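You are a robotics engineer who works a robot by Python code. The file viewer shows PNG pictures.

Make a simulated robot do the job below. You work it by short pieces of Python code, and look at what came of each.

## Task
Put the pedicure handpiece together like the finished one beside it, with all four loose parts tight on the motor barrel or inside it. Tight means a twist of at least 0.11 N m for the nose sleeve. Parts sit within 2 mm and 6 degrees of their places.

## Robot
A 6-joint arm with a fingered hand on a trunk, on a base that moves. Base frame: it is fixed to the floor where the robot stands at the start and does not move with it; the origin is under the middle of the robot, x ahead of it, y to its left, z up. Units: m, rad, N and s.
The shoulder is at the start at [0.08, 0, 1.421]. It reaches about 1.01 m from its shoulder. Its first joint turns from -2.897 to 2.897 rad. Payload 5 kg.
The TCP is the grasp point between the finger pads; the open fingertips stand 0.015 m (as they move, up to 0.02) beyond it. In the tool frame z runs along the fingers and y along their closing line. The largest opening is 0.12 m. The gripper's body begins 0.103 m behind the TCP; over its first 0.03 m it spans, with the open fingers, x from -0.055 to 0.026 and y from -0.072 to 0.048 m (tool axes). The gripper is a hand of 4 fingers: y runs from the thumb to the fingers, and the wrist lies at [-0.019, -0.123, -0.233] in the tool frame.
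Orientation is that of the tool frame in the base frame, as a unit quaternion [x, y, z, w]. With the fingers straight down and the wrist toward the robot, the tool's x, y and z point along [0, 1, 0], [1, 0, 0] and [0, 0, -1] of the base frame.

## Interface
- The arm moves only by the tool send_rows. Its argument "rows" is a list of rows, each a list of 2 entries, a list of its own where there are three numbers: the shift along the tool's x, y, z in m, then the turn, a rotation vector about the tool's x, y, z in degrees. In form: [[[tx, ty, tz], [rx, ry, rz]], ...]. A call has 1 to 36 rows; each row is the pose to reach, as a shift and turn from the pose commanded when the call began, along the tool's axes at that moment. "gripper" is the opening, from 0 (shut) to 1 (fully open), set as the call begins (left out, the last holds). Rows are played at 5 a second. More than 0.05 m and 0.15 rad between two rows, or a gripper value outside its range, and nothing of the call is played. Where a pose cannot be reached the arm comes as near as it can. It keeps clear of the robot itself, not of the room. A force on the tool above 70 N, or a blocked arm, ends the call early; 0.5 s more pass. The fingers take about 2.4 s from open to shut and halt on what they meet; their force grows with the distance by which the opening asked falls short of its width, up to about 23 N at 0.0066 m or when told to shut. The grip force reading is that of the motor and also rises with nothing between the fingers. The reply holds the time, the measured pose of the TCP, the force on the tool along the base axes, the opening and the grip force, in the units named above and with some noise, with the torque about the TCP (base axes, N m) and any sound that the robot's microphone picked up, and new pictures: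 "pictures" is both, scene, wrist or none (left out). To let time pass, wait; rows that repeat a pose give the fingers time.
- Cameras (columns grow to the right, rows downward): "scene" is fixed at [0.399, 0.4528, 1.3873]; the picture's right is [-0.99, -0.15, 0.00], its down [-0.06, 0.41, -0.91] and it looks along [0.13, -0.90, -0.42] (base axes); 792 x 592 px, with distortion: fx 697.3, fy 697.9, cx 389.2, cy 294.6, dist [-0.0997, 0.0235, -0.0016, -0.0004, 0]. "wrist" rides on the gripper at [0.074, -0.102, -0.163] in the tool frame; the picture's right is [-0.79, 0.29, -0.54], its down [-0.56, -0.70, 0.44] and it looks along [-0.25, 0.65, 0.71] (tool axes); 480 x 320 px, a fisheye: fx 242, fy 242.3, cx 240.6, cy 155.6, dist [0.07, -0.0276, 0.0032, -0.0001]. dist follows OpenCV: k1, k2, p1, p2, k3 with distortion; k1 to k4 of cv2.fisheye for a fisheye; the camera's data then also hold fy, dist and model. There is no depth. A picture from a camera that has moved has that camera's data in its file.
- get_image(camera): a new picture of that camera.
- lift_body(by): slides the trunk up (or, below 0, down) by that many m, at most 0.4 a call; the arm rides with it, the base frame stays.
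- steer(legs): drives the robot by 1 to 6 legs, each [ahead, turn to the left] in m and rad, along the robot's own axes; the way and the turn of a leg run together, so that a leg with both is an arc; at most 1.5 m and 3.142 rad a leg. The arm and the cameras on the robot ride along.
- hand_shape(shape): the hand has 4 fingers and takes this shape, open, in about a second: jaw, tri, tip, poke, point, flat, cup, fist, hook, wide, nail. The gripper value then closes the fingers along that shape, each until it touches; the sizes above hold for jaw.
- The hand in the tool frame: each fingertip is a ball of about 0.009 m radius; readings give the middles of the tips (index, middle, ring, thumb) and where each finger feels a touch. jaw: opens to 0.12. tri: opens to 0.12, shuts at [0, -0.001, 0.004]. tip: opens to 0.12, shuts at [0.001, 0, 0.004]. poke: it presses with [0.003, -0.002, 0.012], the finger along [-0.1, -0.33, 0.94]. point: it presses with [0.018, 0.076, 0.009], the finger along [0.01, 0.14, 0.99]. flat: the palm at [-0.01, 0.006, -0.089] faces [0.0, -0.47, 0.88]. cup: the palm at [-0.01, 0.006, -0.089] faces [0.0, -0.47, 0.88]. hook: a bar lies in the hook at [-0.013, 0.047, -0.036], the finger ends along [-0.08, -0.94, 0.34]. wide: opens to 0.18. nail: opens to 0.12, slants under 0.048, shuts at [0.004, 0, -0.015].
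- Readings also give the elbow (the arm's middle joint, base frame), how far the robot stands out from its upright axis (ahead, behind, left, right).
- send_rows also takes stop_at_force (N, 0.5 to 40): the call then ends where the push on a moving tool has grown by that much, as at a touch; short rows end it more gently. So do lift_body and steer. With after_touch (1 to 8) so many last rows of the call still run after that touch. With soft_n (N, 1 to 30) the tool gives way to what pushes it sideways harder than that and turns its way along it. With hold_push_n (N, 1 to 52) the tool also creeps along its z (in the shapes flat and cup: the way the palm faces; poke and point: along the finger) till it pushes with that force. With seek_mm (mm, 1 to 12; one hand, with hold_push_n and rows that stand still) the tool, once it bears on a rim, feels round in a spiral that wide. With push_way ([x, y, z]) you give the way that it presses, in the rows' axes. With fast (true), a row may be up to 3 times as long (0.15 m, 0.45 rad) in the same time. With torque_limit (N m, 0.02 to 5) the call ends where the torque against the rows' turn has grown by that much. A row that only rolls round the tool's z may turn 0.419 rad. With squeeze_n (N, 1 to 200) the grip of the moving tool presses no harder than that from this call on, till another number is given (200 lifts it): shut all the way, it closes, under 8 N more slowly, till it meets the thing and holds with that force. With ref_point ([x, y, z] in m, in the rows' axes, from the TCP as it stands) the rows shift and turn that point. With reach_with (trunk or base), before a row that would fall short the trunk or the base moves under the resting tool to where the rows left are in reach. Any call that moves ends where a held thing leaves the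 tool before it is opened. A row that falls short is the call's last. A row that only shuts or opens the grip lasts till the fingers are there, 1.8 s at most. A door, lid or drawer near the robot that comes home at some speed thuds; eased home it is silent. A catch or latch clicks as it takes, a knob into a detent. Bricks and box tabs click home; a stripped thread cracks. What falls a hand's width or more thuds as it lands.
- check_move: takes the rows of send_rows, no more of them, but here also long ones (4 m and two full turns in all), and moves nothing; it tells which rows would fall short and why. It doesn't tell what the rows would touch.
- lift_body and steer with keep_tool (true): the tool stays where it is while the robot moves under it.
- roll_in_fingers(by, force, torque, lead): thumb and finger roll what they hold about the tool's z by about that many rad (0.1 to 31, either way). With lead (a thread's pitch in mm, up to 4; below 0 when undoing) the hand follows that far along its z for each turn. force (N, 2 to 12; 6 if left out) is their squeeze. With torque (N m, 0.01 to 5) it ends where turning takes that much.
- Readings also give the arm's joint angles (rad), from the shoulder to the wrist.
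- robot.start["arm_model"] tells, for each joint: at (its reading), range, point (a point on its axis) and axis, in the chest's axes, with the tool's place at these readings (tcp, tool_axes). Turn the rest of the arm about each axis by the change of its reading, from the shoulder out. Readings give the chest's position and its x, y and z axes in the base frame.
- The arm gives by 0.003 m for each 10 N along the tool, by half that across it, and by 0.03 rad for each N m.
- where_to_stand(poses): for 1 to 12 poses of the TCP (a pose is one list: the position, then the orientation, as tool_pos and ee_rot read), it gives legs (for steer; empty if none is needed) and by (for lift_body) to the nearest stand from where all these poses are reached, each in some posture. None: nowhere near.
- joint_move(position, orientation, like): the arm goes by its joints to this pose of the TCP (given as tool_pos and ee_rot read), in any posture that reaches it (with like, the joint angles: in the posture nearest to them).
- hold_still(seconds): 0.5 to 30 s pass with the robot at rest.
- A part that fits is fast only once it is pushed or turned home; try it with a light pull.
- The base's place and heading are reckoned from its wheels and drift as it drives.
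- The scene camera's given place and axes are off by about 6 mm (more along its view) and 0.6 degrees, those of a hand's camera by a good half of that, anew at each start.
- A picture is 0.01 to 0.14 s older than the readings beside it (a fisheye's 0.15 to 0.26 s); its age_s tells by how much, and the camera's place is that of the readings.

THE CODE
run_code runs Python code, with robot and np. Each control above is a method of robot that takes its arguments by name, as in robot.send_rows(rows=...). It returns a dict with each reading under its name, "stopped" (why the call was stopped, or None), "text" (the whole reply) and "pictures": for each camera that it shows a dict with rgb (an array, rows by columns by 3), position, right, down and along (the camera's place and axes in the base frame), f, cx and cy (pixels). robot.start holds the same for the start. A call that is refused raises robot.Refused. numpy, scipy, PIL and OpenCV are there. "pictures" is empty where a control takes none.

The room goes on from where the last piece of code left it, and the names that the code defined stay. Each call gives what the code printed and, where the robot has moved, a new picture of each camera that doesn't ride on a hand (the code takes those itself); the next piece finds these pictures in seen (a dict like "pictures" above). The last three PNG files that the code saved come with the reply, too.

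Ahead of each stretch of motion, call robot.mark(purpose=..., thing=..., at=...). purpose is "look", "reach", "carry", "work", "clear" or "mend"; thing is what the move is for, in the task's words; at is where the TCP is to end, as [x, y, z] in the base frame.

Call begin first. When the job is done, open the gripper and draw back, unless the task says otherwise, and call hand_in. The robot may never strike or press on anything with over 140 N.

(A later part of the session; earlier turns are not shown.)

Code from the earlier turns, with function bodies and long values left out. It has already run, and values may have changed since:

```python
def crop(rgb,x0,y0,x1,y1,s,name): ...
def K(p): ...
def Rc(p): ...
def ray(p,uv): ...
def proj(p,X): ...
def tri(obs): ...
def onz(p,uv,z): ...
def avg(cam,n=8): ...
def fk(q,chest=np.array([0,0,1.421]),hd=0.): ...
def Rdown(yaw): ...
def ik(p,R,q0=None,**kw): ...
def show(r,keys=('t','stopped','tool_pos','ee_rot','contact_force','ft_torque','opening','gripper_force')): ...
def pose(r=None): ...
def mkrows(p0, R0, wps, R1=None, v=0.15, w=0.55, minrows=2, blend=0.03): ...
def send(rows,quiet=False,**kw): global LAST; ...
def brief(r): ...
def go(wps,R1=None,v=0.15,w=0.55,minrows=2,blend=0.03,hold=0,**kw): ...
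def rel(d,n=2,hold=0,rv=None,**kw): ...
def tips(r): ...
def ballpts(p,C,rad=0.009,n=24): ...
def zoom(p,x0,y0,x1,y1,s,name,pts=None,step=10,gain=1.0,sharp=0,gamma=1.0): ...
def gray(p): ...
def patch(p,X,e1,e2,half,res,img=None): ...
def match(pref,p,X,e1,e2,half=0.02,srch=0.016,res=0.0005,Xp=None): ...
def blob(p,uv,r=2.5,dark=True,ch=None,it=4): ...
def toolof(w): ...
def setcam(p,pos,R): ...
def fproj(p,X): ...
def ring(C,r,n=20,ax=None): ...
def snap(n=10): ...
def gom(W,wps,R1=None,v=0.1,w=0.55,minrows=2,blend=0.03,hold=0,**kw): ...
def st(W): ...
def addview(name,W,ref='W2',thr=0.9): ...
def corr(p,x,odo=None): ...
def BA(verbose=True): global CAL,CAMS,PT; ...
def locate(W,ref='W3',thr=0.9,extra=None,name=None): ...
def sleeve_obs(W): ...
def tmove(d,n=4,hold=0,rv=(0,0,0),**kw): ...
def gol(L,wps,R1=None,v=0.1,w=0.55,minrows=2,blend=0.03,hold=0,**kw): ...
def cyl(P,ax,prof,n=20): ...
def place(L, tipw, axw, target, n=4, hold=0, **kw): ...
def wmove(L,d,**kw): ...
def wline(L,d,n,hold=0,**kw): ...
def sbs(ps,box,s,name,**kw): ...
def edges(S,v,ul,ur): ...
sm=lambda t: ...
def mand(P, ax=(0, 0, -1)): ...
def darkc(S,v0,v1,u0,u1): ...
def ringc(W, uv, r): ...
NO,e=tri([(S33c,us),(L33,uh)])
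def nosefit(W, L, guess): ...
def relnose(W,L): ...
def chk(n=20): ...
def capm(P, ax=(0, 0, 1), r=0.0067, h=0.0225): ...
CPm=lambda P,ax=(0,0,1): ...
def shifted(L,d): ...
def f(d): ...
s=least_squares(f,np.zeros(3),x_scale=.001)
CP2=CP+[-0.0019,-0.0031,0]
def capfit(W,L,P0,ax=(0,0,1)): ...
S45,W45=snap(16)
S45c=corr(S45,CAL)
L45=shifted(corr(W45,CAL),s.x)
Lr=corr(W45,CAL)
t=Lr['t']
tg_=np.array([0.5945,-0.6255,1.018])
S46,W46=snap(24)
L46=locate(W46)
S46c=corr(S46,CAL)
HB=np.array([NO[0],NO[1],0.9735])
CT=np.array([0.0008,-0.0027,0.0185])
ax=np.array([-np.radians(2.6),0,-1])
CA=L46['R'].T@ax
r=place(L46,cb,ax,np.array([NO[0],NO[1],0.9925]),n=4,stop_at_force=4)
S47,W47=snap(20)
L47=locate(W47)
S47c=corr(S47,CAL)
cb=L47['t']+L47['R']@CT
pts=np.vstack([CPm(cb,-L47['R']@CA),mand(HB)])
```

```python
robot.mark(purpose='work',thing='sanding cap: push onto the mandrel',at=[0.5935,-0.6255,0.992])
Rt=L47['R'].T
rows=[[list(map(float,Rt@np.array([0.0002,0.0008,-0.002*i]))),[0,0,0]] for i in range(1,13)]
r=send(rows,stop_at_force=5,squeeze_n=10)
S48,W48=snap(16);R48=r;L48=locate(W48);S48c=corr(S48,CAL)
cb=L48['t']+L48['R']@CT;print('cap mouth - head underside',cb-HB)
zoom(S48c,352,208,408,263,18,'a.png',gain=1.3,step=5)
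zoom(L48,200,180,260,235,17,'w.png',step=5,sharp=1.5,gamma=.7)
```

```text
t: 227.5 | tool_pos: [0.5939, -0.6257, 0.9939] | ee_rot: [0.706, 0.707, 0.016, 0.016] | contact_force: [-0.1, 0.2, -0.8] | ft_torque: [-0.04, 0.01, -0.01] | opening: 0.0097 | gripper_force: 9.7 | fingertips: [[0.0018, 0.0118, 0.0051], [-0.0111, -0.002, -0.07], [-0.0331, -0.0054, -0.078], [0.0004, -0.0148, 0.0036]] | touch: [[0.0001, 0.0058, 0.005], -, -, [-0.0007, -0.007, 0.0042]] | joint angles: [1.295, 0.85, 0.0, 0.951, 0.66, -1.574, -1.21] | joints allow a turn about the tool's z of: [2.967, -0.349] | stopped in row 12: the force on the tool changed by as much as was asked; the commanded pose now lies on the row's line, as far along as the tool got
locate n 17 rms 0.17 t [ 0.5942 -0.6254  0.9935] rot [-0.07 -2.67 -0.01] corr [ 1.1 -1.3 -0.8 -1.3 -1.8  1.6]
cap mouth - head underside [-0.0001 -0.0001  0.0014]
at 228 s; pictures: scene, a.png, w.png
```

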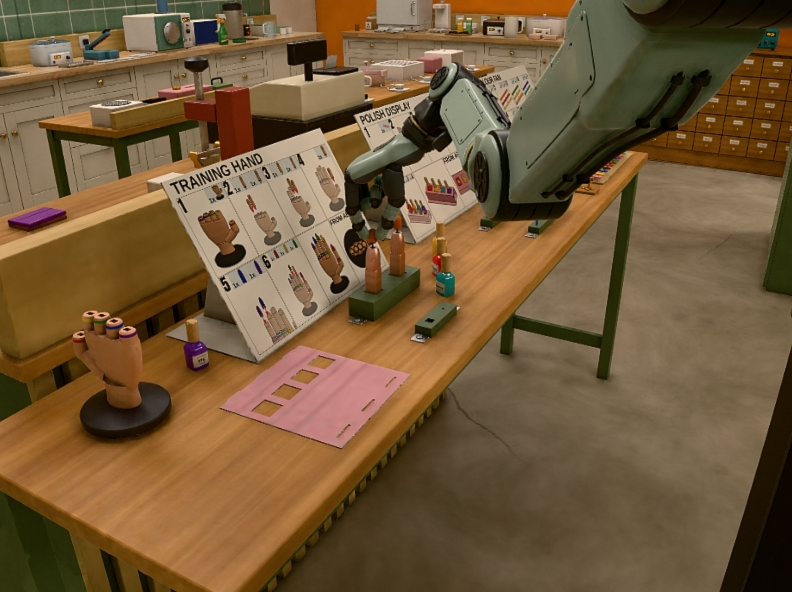

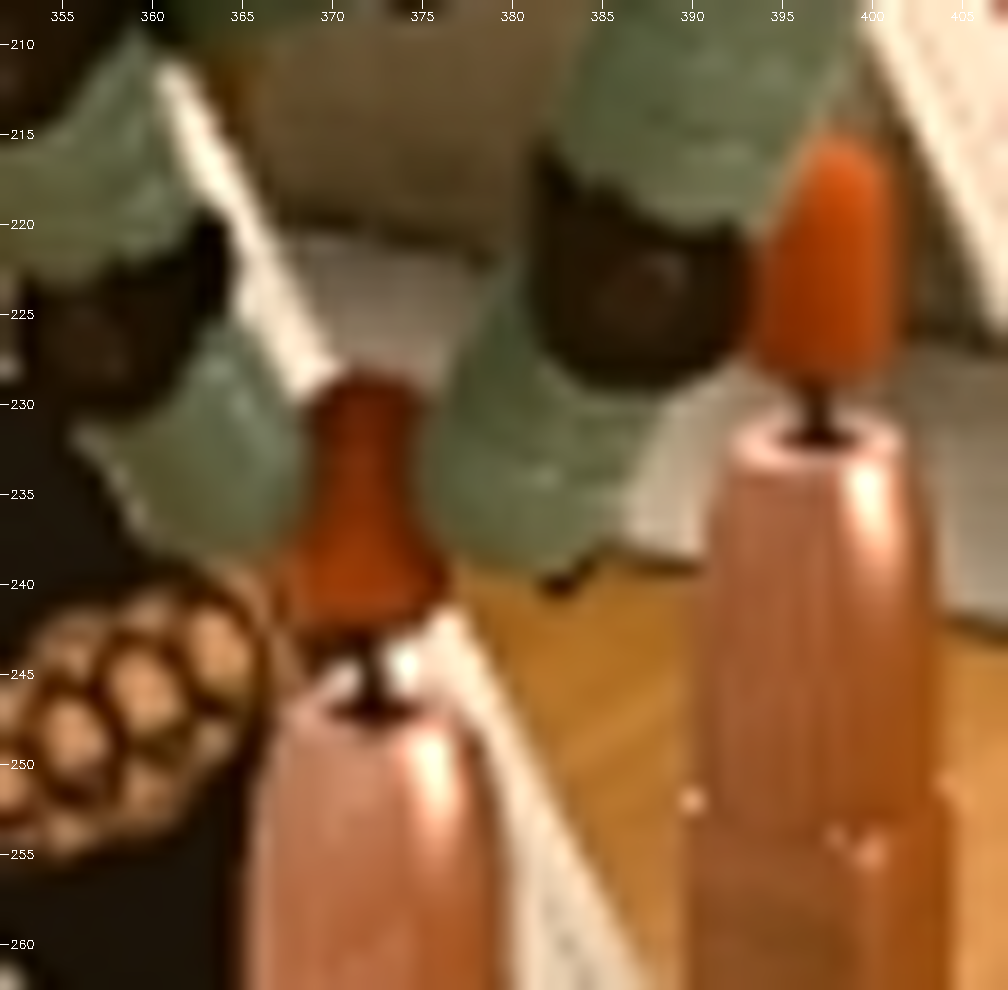

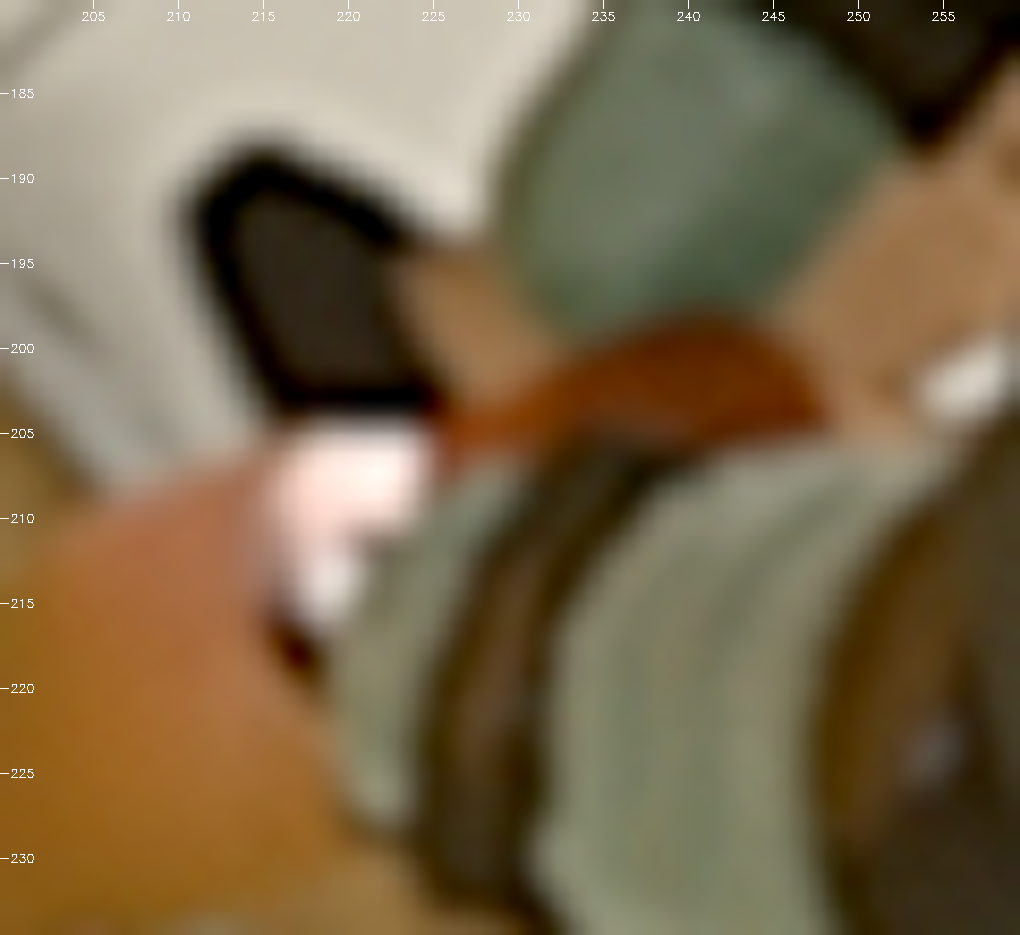

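```python
rows=[[list(map(float,Rt@np.array([0,-0.0008,-0.0012*i]))),[0,0,0]] for i in range(1,15)]
r=send(rows,stop_at_force=14,squeeze_n=15)
S49,W49=snap(16);R49=r;L49=locate(W49);S49c=corr(S49,CAL)
zoom(S49c,352,208,408,263,18,'a.png',gain=1.3,step=5)
zoom(L49,200,180,260,235,17,'w.png',step=5,sharp=1.5,gamma=.7)
```

```text
t: 229.9 | tool_pos: [0.5937, -0.6239, 0.9843] | ee_rot: [0.706, 0.707, 0.016, 0.016] | contact_force: [-0.9, 2.0, 0.0] | ft_torque: [-0.01, 0.02, 0.01] | opening: 0.0 | gripper_force: 15.0 | fingertips: [[0.003, 0.0036, 0.0044], [-0.0121, -0.0041, -0.062], [-0.0334, -0.0086, -0.0709], [-0.0003, -0.0094, 0.0034]] | joint angles: [1.293, 0.845, 0.0, 0.935, 0.66, -1.557, -1.222] | joints allow a turn about the tool's z of: [2.967, -0.349] | stopped in row 10: the held thing left the tool; the commanded pose is now the measured one
locate n 17 rms 0.16 t [ 0.5944 -0.6246  0.9842] rot [-0.08 -2.69 -0.02] corr [ 0.9 -1.8 -0.5 -1.2 -0.9  0.2]
at 230 s; pictures: scene, a.png, w.png
```

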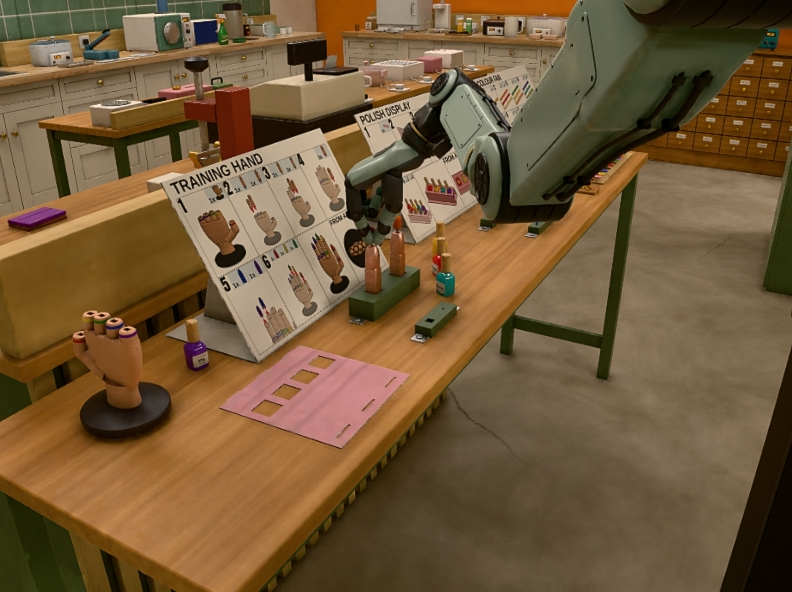

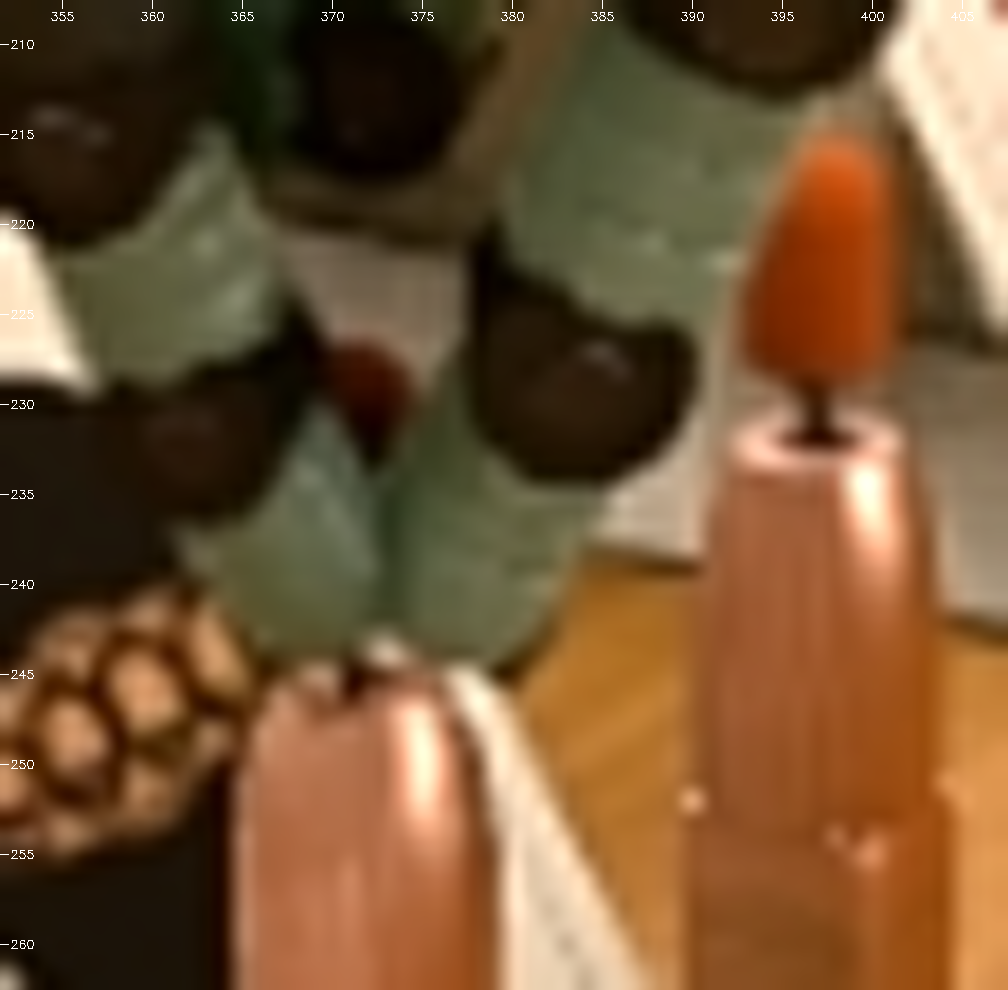

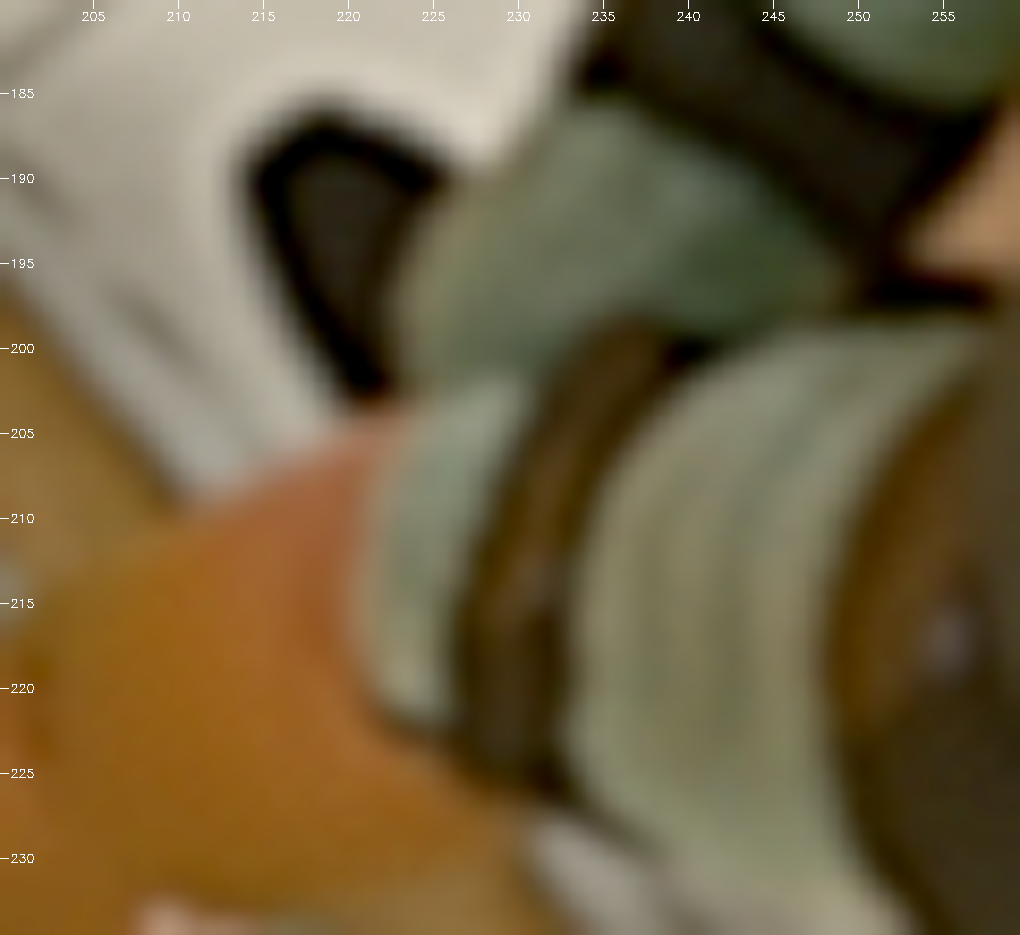

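```python
robot.mark(purpose='mend',thing='sanding cap: the pinch slid off; rise to press it from the top',at=[0.594,-0.626,1.018])
z=[[0,0,0],[0,0,0]]
rows=[z,z,z]+[[list(map(float,L49['R'].T@np.array([0,-0.001*k,d]))),[0,0,0]] for k,d in((0.2,0.005),(0.5,0.015),(0.8,0.026),(1,0.033),(1,0.035))]
r=send(rows,gripper=0.26)
S50,W50=snap(20);R50=r;L50=locate(W50);S50c=corr(S50,CAL)
pts=CPm(np.array([NO[0],NO[1],0.9757]))
zoom(S50c,352,203,408,263,17,'a.png',gain=1.3,step=5,pts=fproj(S50c,pts))
zoom(L50,195,180,255,240,17,'w.png',step=5,sharp=1.5,gamma=.7,pts=fproj(L50,pts))
```

```text
t: 232.3 | tool_pos: [0.5939, -0.626, 1.0191] | ee_rot: [0.706, 0.707, 0.015, 0.017] | contact_force: [-0.2, 0.1, 0.4] | ft_torque: [0.0, -0.01, 0.02] | opening: 0.0309 | gripper_force: 0.0 | fingertips: [[0.0016, 0.0248, 0.0048], [-0.0109, -0.0054, -0.0558], [-0.033, -0.0083, -0.0654], [-0.0006, -0.0273, 0.0041]] | joint angles: [1.293, 0.867, 0.0, 0.991, 0.661, -1.618, -1.175] | joints allow a turn about the tool's z of: [2.967, -0.349]
locate n 18 rms 0.17 t [ 0.5941 -0.6261  1.0153] rot [-0.16 -2.66 -0.02] corr [ 0.1 -0.5 -1.8 -1.6  0.4  0.3]
at 232 s; pictures: scene, a.png, w.png
```

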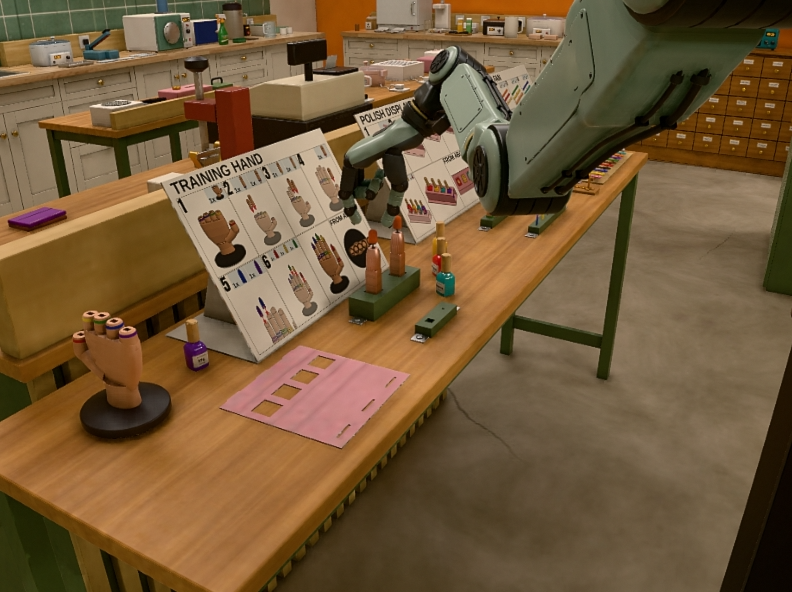

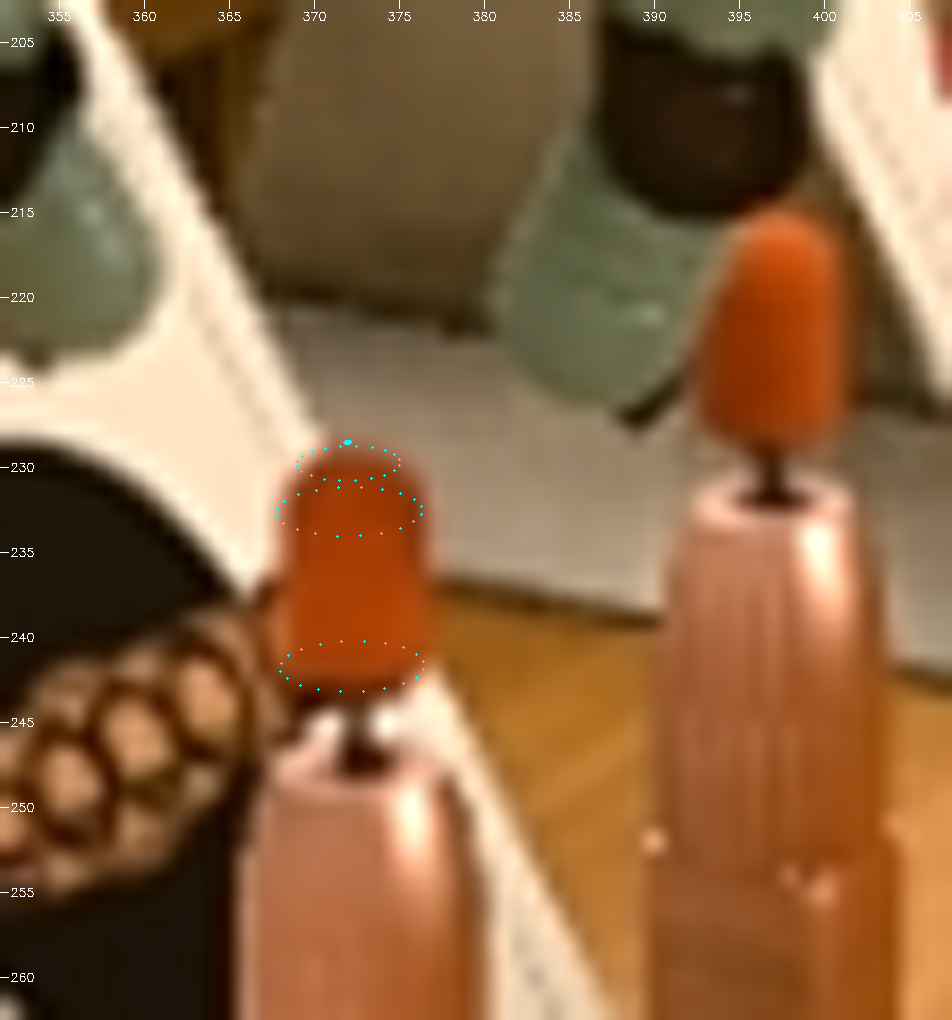

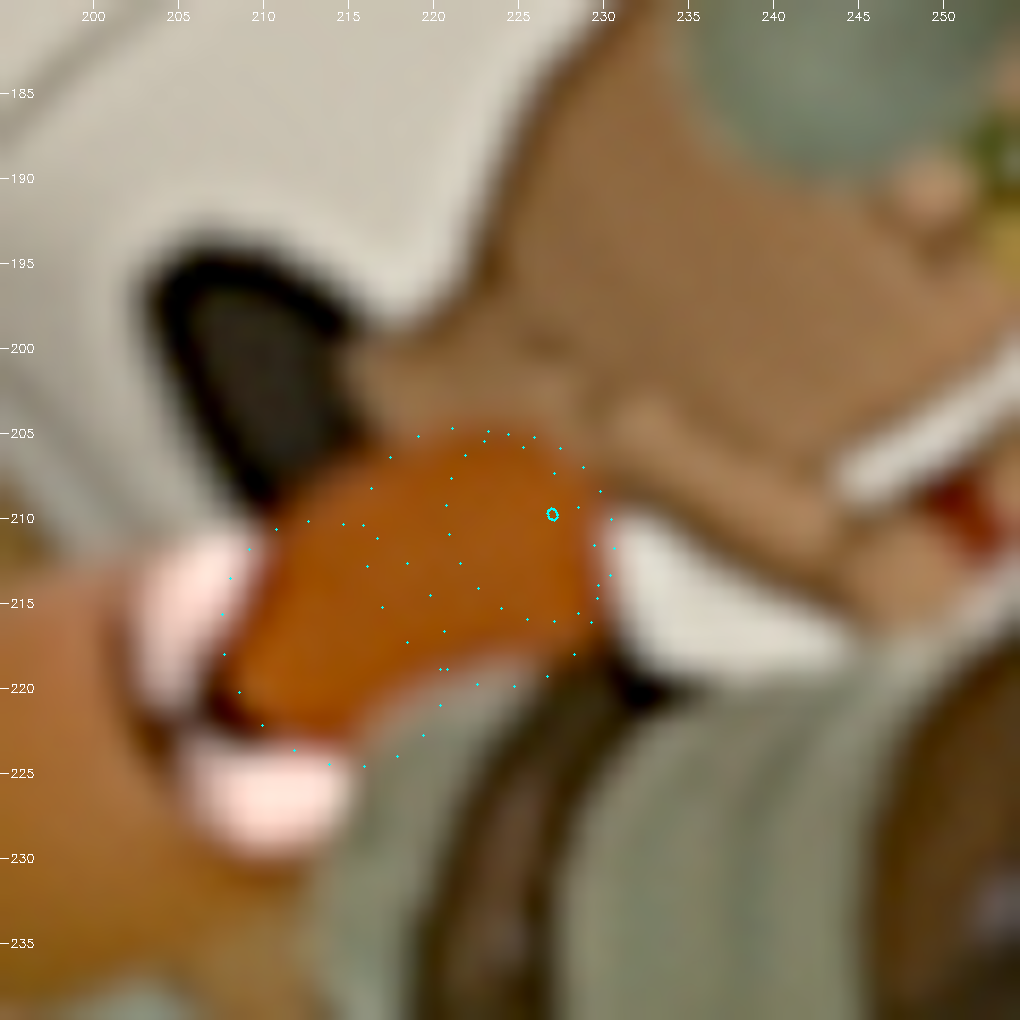

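```python
robot.mark(purpose='work',thing='sanding cap: press home from the top',at=[0.593,-0.626,1.007])
r=send([[[0,0,0],[0,0,0]]],gripper=0.0,squeeze_n=15)
S51,W51=snap(20);R51=r;L51=locate(W51);S51c=corr(S51,CAL)
DC=np.array([NO[0]-0.0003,NO[1],0.9915])
print('dome centre in tool',L51['R'].T@(DC-L51['t']))
T=np.array(r['fingertips'])@L51['R'].T+L51['t'];print('tips - dome',T[0]-DC,T[3]-DC)
zoom(S51c,352,203,408,263,17,'a.png',gain=1.3,step=5,pts=np.vstack([fproj(S51c,pts),ballpts(S51c,T[0],.007),ballpts(S51c,T[3],.0085)]))
zoom(L51,195,180,255,240,17,'w.png',step=5,sharp=1.5,gamma=.7,pts=np.vstack([fproj(L51,pts),ballpts(L51,T[0],.007),ballpts(L51,T[3],.0085)]))
```

```text
t: 234.2 | tool_pos: [0.5938, -0.626, 1.0188] | ee_rot: [0.706, 0.707, 0.016, 0.016] | contact_force: [0.8, 0.0, -0.1] | mean force: [0.0, 0.26, 0.19] | ft_torque: [-0.02, -0.03, -0.01] | opening: 0.0001 | gripper_force: 15.1 | fingertips: [[0.0035, 0.0074, 0.005], [-0.0116, -0.0054, -0.0564], [-0.0327, -0.0084, -0.0668], [0.0007, -0.0062, 0.0031]] | joint angles: [1.293, 0.867, 0.0, 0.99, 0.661, -1.618, -1.175] | joints allow a turn about the tool's z of: [2.967, -0.349]
locate n 18 rms 0.14 t [ 0.5948 -0.6264  1.0175] rot [-0.06 -2.92  0.08] corr [ 0.9 -0.7  0.7 -1.2 -4.3  2. ]
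dome centre in tool [ 0.0019 -0.0039  0.0259]
tips - dome [0.0102 0.0016 0.0214] [-0.0034 -0.0012  0.0226]
at 234 s; pictures: scene, a.png, w.png
```

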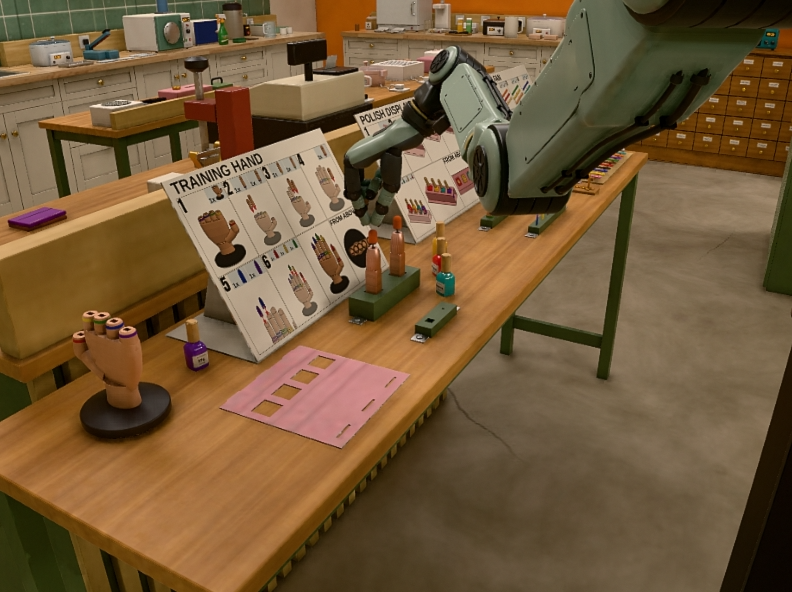

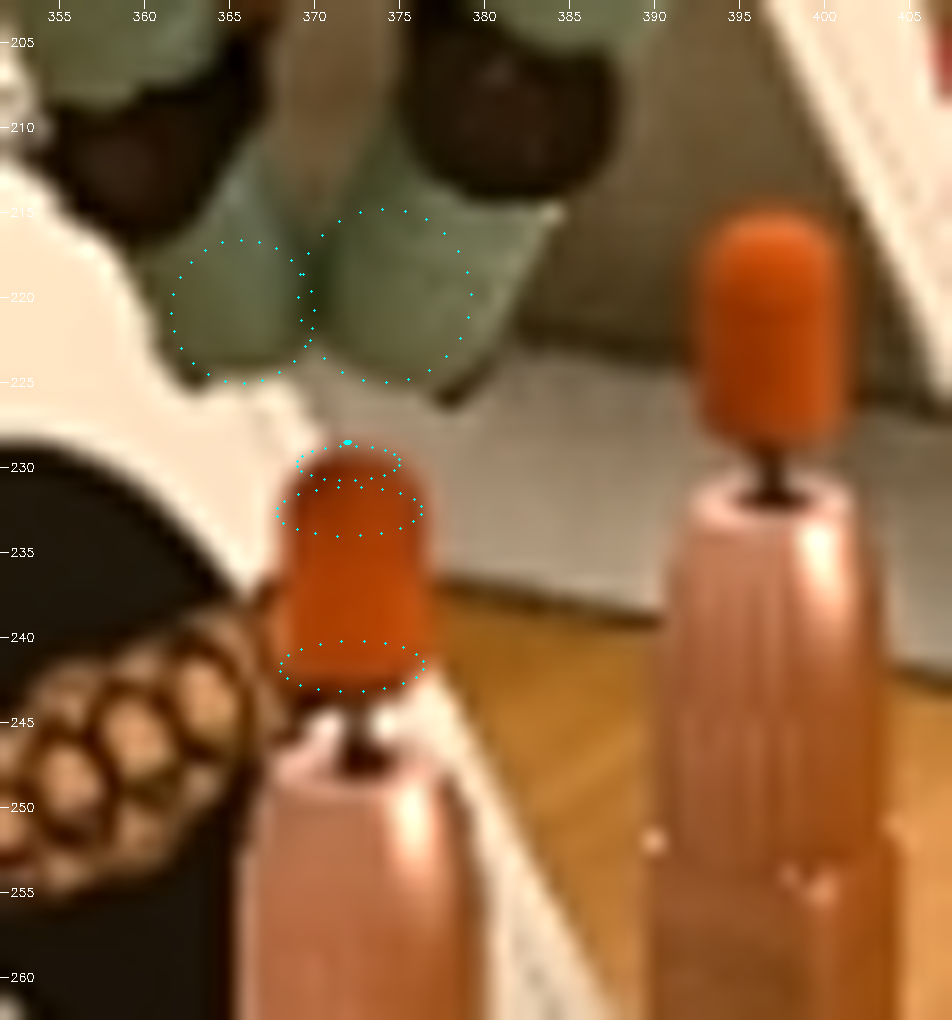

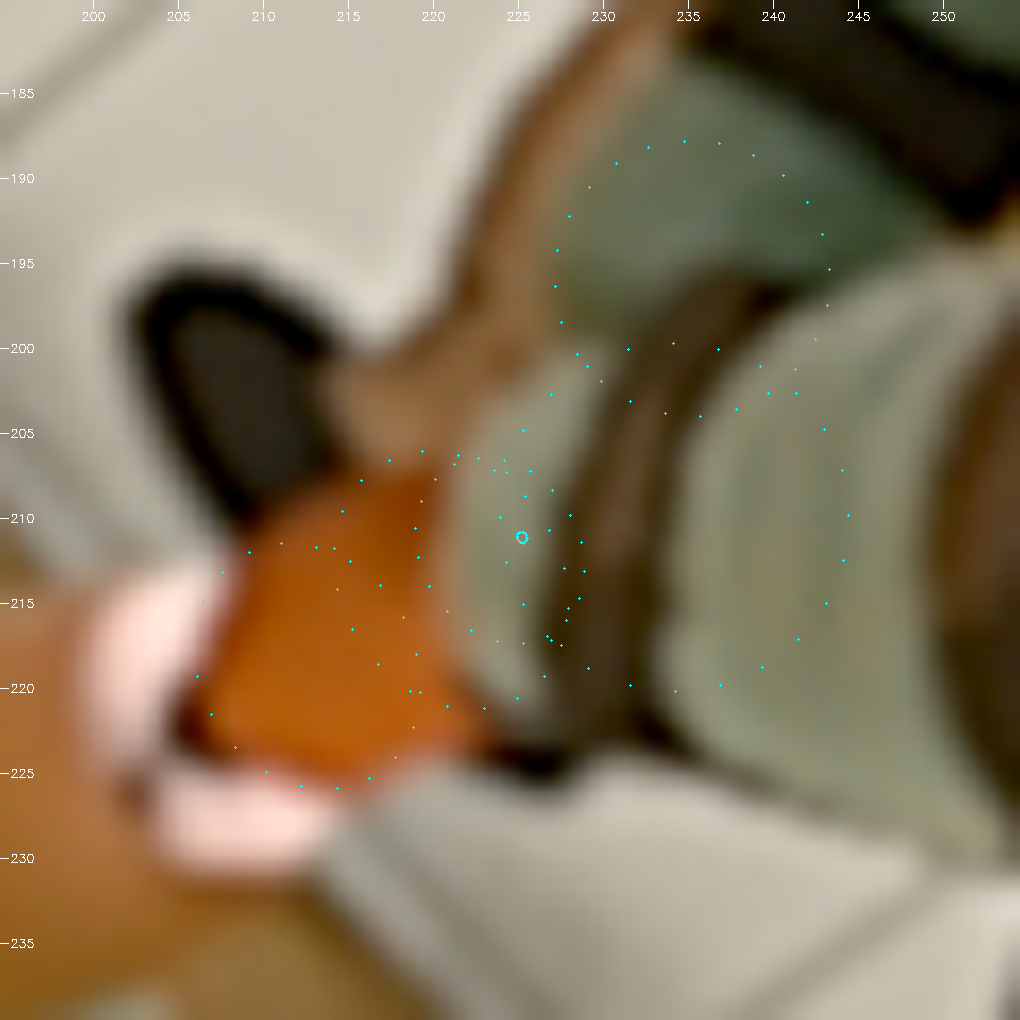

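```python
Rt=L51['R'].T
wp=[(-0.002,-0.0003,-0.0005),(-0.0035,-0.0005,-0.002)]+[(-0.0035,-0.0005,-0.002-0.0015*i) for i in range(1,9)]
r=send([[list(map(float,Rt@np.array(d))),[0,0,0]] for d in wp],stop_at_force=3)
S52,W52=snap(20);R52=r;L52=locate(W52);S52c=corr(S52,CAL)
T=np.array(r['fingertips'])@L52['R'].T+L52['t'];print('tips - dome',T[0]-DC,T[3]-DC)
zoom(S52c,352,203,408,263,17,'a.png',gain=1.3,step=5,pts=fproj(S52c,pts))
zoom(L52,195,180,255,240,17,'w.png',step=5,sharp=1.5,gamma=.7,pts=fproj(L52,pts))
```

```text
t: 237.0 | tool_pos: [0.5923, -0.627, 1.0085] | ee_rot: [0.706, 0.707, 0.016, 0.016] | contact_force: [-1.8, -0.4, 1.7] | ft_torque: [0.02, 0.05, 0.02] | opening: 0.0001 | gripper_force: 15.1 | fingertips: [[0.0035, 0.0074, 0.005], [-0.0116, -0.0038, -0.0687], [-0.0332, -0.0054, -0.0777], [-0.0008, -0.0055, 0.0035]] | joint angles: [1.299, 0.862, 0.0, 0.969, 0.661, -1.6, -1.196] | joints allow a turn about the tool's z of: [2.967, -0.349] | stopped in row 10: the force on the tool changed by as much as was asked; the commanded pose now lies on the row's line, as far along as the tool got
locate n 18 rms 0.21 t [ 0.5914 -0.6276  1.008 ] rot [-0.15 -2.88  0.03] corr [ 0.7 -2.5 -0.2 -1.9 -2.6 -0.1]
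tips - dome [0.0068 0.0004 0.0119] [-0.0061 -0.0039  0.0128]
at 237 s; pictures: scene, a.png, w.png
```

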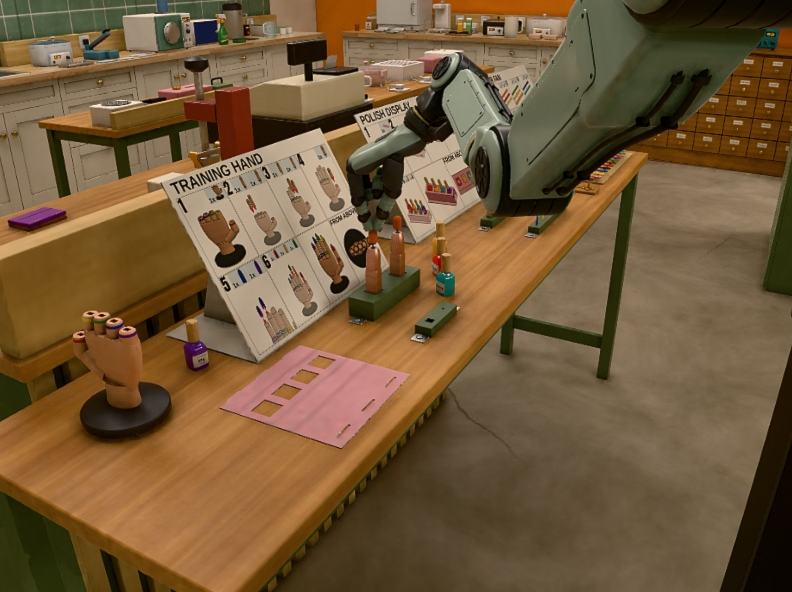

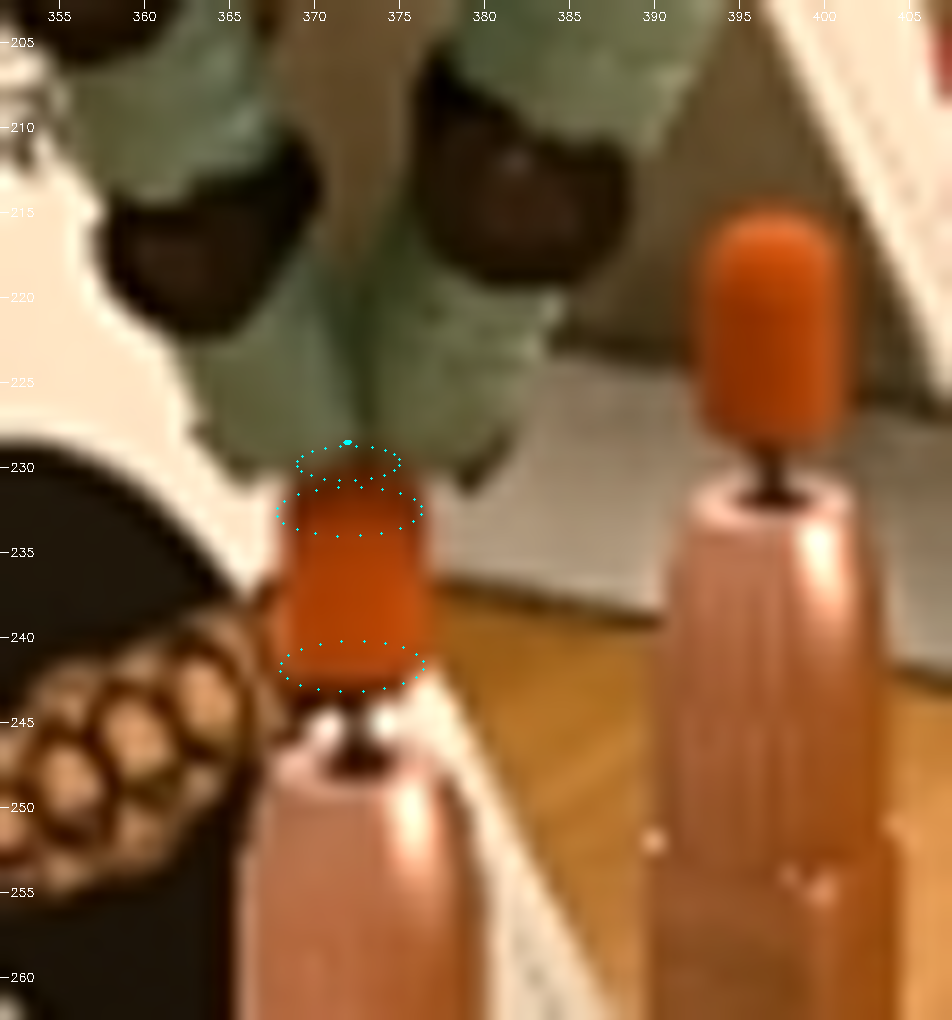

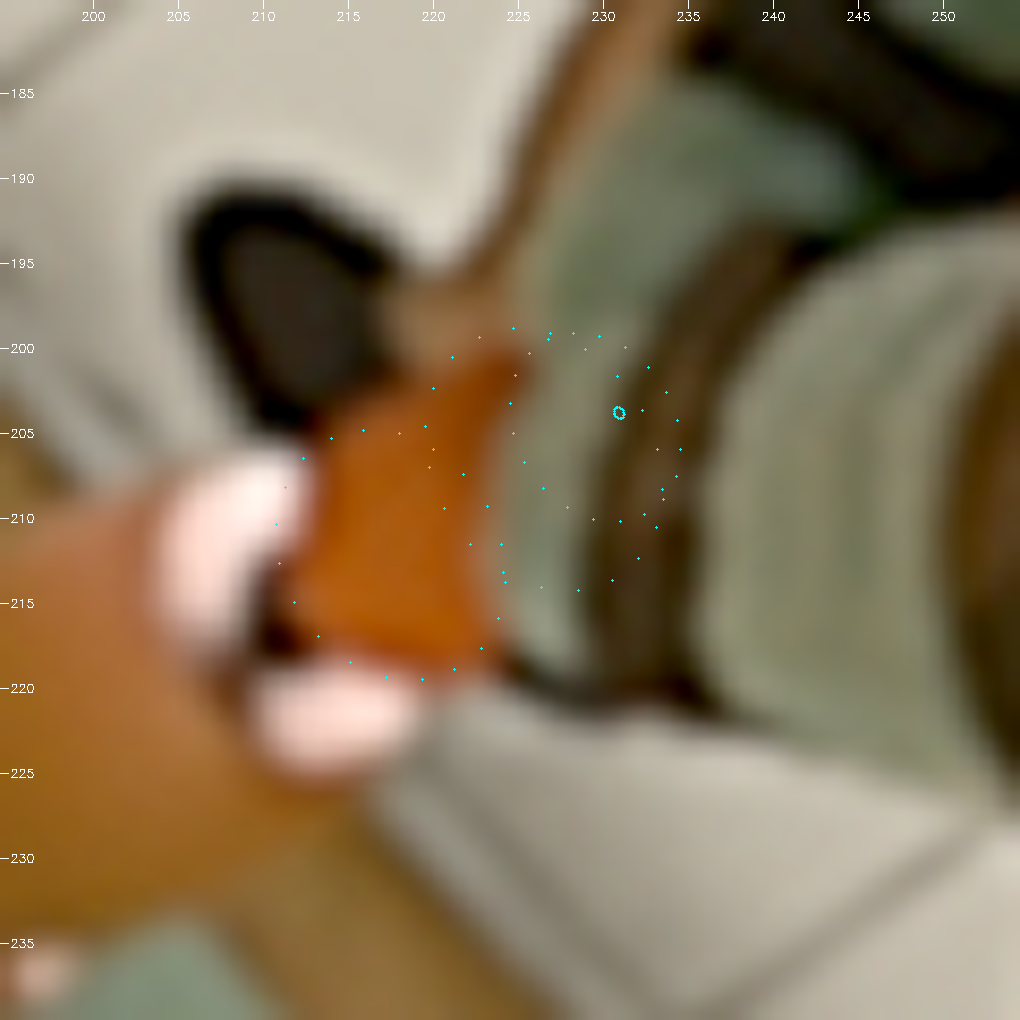

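```python
Rt=L52['R'].T
r=send([[list(map(float,Rt@np.array([0,0.0006,-0.0012*i]))),[0,0,0]] for i in range(1,11)],stop_at_force=12)
S53,W53=snap(20);R53=r;L53=locate(W53);S53c=corr(S53,CAL)
zoom(S53c,352,203,408,263,17,'a.png',gain=1.3,step=5,pts=fproj(S53c,pts))
zoom(L53,195,180,255,240,17,'w.png',step=5,sharp=1.5,gamma=.7,pts=fproj(L53,pts))
```

```text
t: 239.6 | tool_pos: [0.5913, -0.625, 1.006] | ee_rot: [0.706, 0.707, 0.016, 0.017] | contact_force: [-0.6, -0.6, 3.5] | ft_torque: [0.02, 0.01, -0.03] | opening: 0.0001 | gripper_force: 14.9 | fingertips: [[0.0035, 0.0074, 0.005], [-0.0116, -0.0038, -0.0687], [-0.0332, -0.0054, -0.0777], [-0.0008, -0.0055, 0.0035]] | joint angles: [1.299, 0.857, 0.0, 0.974, 0.663, -1.6, -1.196] | joints allow a turn about the tool's z of: [2.967, -0.349] | heard: snap | stopped in row 10: the force on the tool changed by as much as was asked; the commanded pose now lies on the row's line, as far along as the tool got
locate n 18 rms 0.27 t [ 0.5913 -0.6264  1.0066] rot [-0.22 -2.84 -0.08] corr [ 1.3 -1.4 -0.9 -0.4 -1.6  0.7]
at 240 s; pictures: scene, a.png, w.png
```

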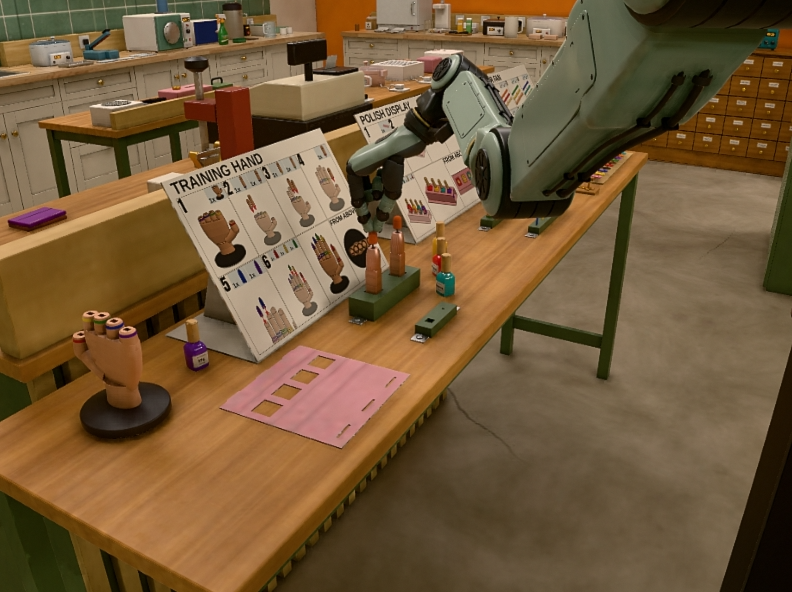

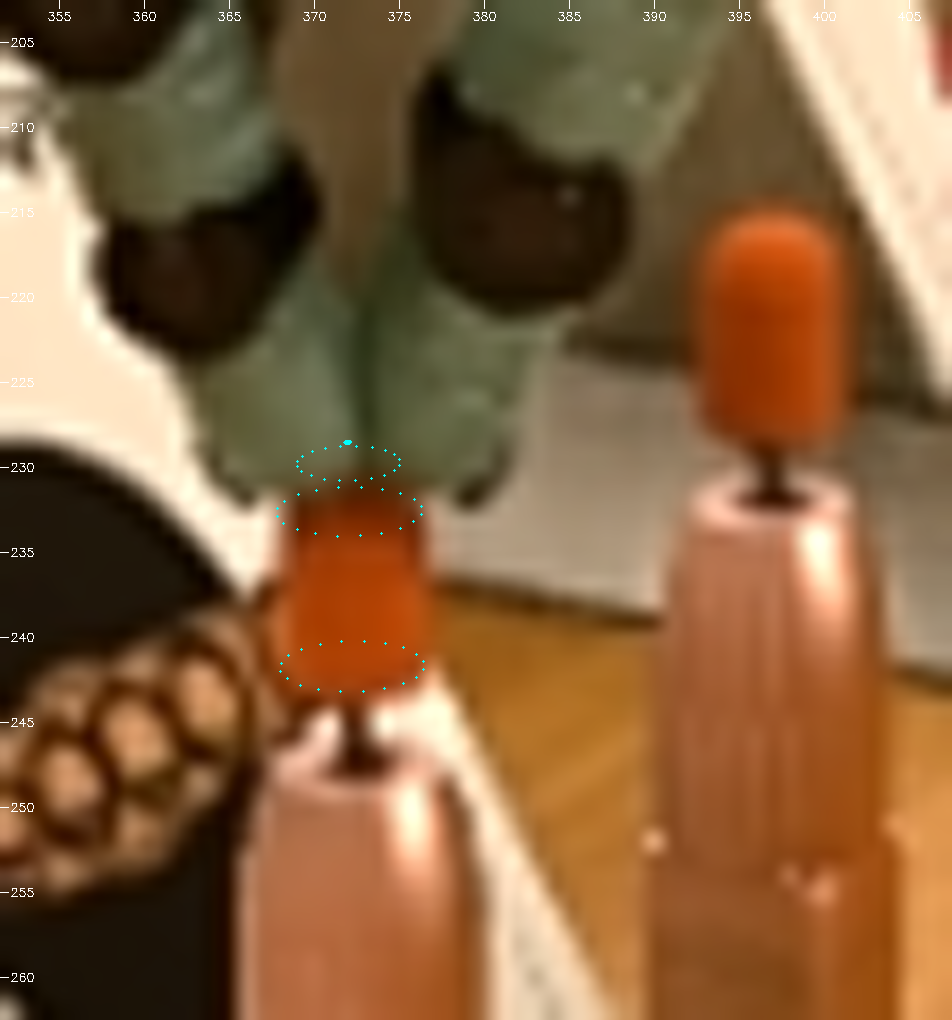

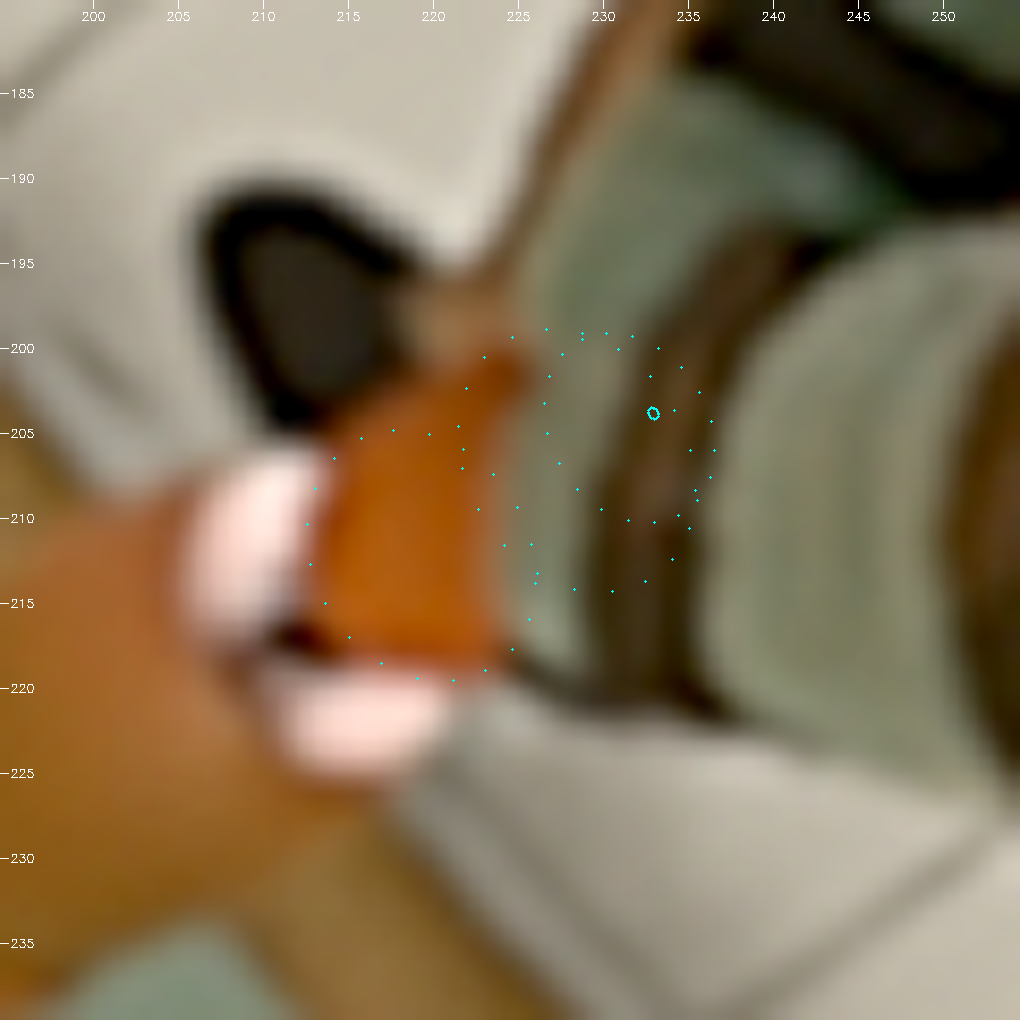

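```python
robot.mark(purpose='clear',thing='sanding cap',at=[0.591,-0.626,1.025])
r=wmove(L53,[0,0,0.02],n=4,hold=0)
S54,W54=snap(30);R54=r;L54=locate(W54);S54c=corr(S54,CAL)
def zat(uv,xy):
    o,d=ray(S54c,uv);k=((np.array(xy)-o[:2])@d[:2])/(d[:2]@d[:2]);return o[2]+k*d[2]
a=S54['rgb'].astype(float);sat=(a[...,0]-a[...,2])/(a[...,0]+a[...,2]+1)
for nm,u,v0,v1 in(('new',372,226,250),('finished',397,211,235)):
    print(nm);print([(v,round(float(sat[v,u-1:u+2].mean()),2),int(gray(S54)[v,u])) for v in range(v0,v1)])
zoom(S54c,352,203,412,298,11,'a.png',gain=1.3,step=5,sharp=.5)
zoom(L54,160,170,310,310,7,'w.png',step=10,sharp=1.5,gamma=.8)
```

```text
t: 240.8 | tool_pos: [0.5903, -0.6263, 1.0256] | ee_rot: [0.706, 0.707, 0.016, 0.016] | contact_force: [-0.1, -0.5, -0.1] | ft_torque: [0.02, 0.03, 0.02] | opening: 0.0001 | gripper_force: 15.2 | fingertips: [[0.0035, 0.0074, 0.005], [-0.0116, -0.0038, -0.0687], [-0.0332, -0.0054, -0.0777], [-0.0007, -0.0047, 0.0025]] | joint angles: [1.299, 0.864, 0.0, 1.016, 0.663, -1.639, -1.166] | joints allow a turn about the tool's z of: [2.967, -0.349]
locate n 18 rms 0.2 t [ 0.5906 -0.6249  1.0233] rot [-0.23 -2.55 -0.1 ] corr [ 0.9 -0.3 -3.1 -2.2  2.5 -0. ]
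new
[(226, 0.18, 99), (227, 0.18, 102), (228, 0.21, 100), (229, 0.29, 96), (230, 0.5, 79), (231, 0.76, 76), (232, 0.89, 73), (233, 0.93, 72), (234, 0.95, 71), (235, 0.94, 72), (236, 0.97, 69), (237, 0.96, 70), (238, 0.96, 70), (239, 0.97, 69), (240, 0.95, 72), (241, 0.94, 71), (242, 0.91, 70), (243, 0.8, 67), (244, 0.57, 60), (245, 0.3, 75), (246, 0.34, 54), (247, 0.76, 19), (248, 0.57, 39), (249, 0.3, 106)]
finished
[(211, 0.35, 65), (212, 0.35, 64), (213, 0.4, 61), (214, 0.51, 63), (215, 0.6, 79), (216, 0.61, 105), (217, 0.79, 92), (218, 0.91, 80), (219, 0.95, 73), (220, 0.95, 70), (221, 0.99, 61), (222, 0.98, 62), (223, 0.97, 61), (224, 0.98, 60), (225, 0.98, 60), (226, 0.97, 61), (227, 0.9, 62), (228, 0.8, 59), (229, 0.77, 38), (230, 0.48, 35), (231, 0.41, 32), (232, 0.67, 28), (233, 0.27, 110), (234, 0.3, 117)]
at 241 s; pictures: scene, a.png, w.png
```

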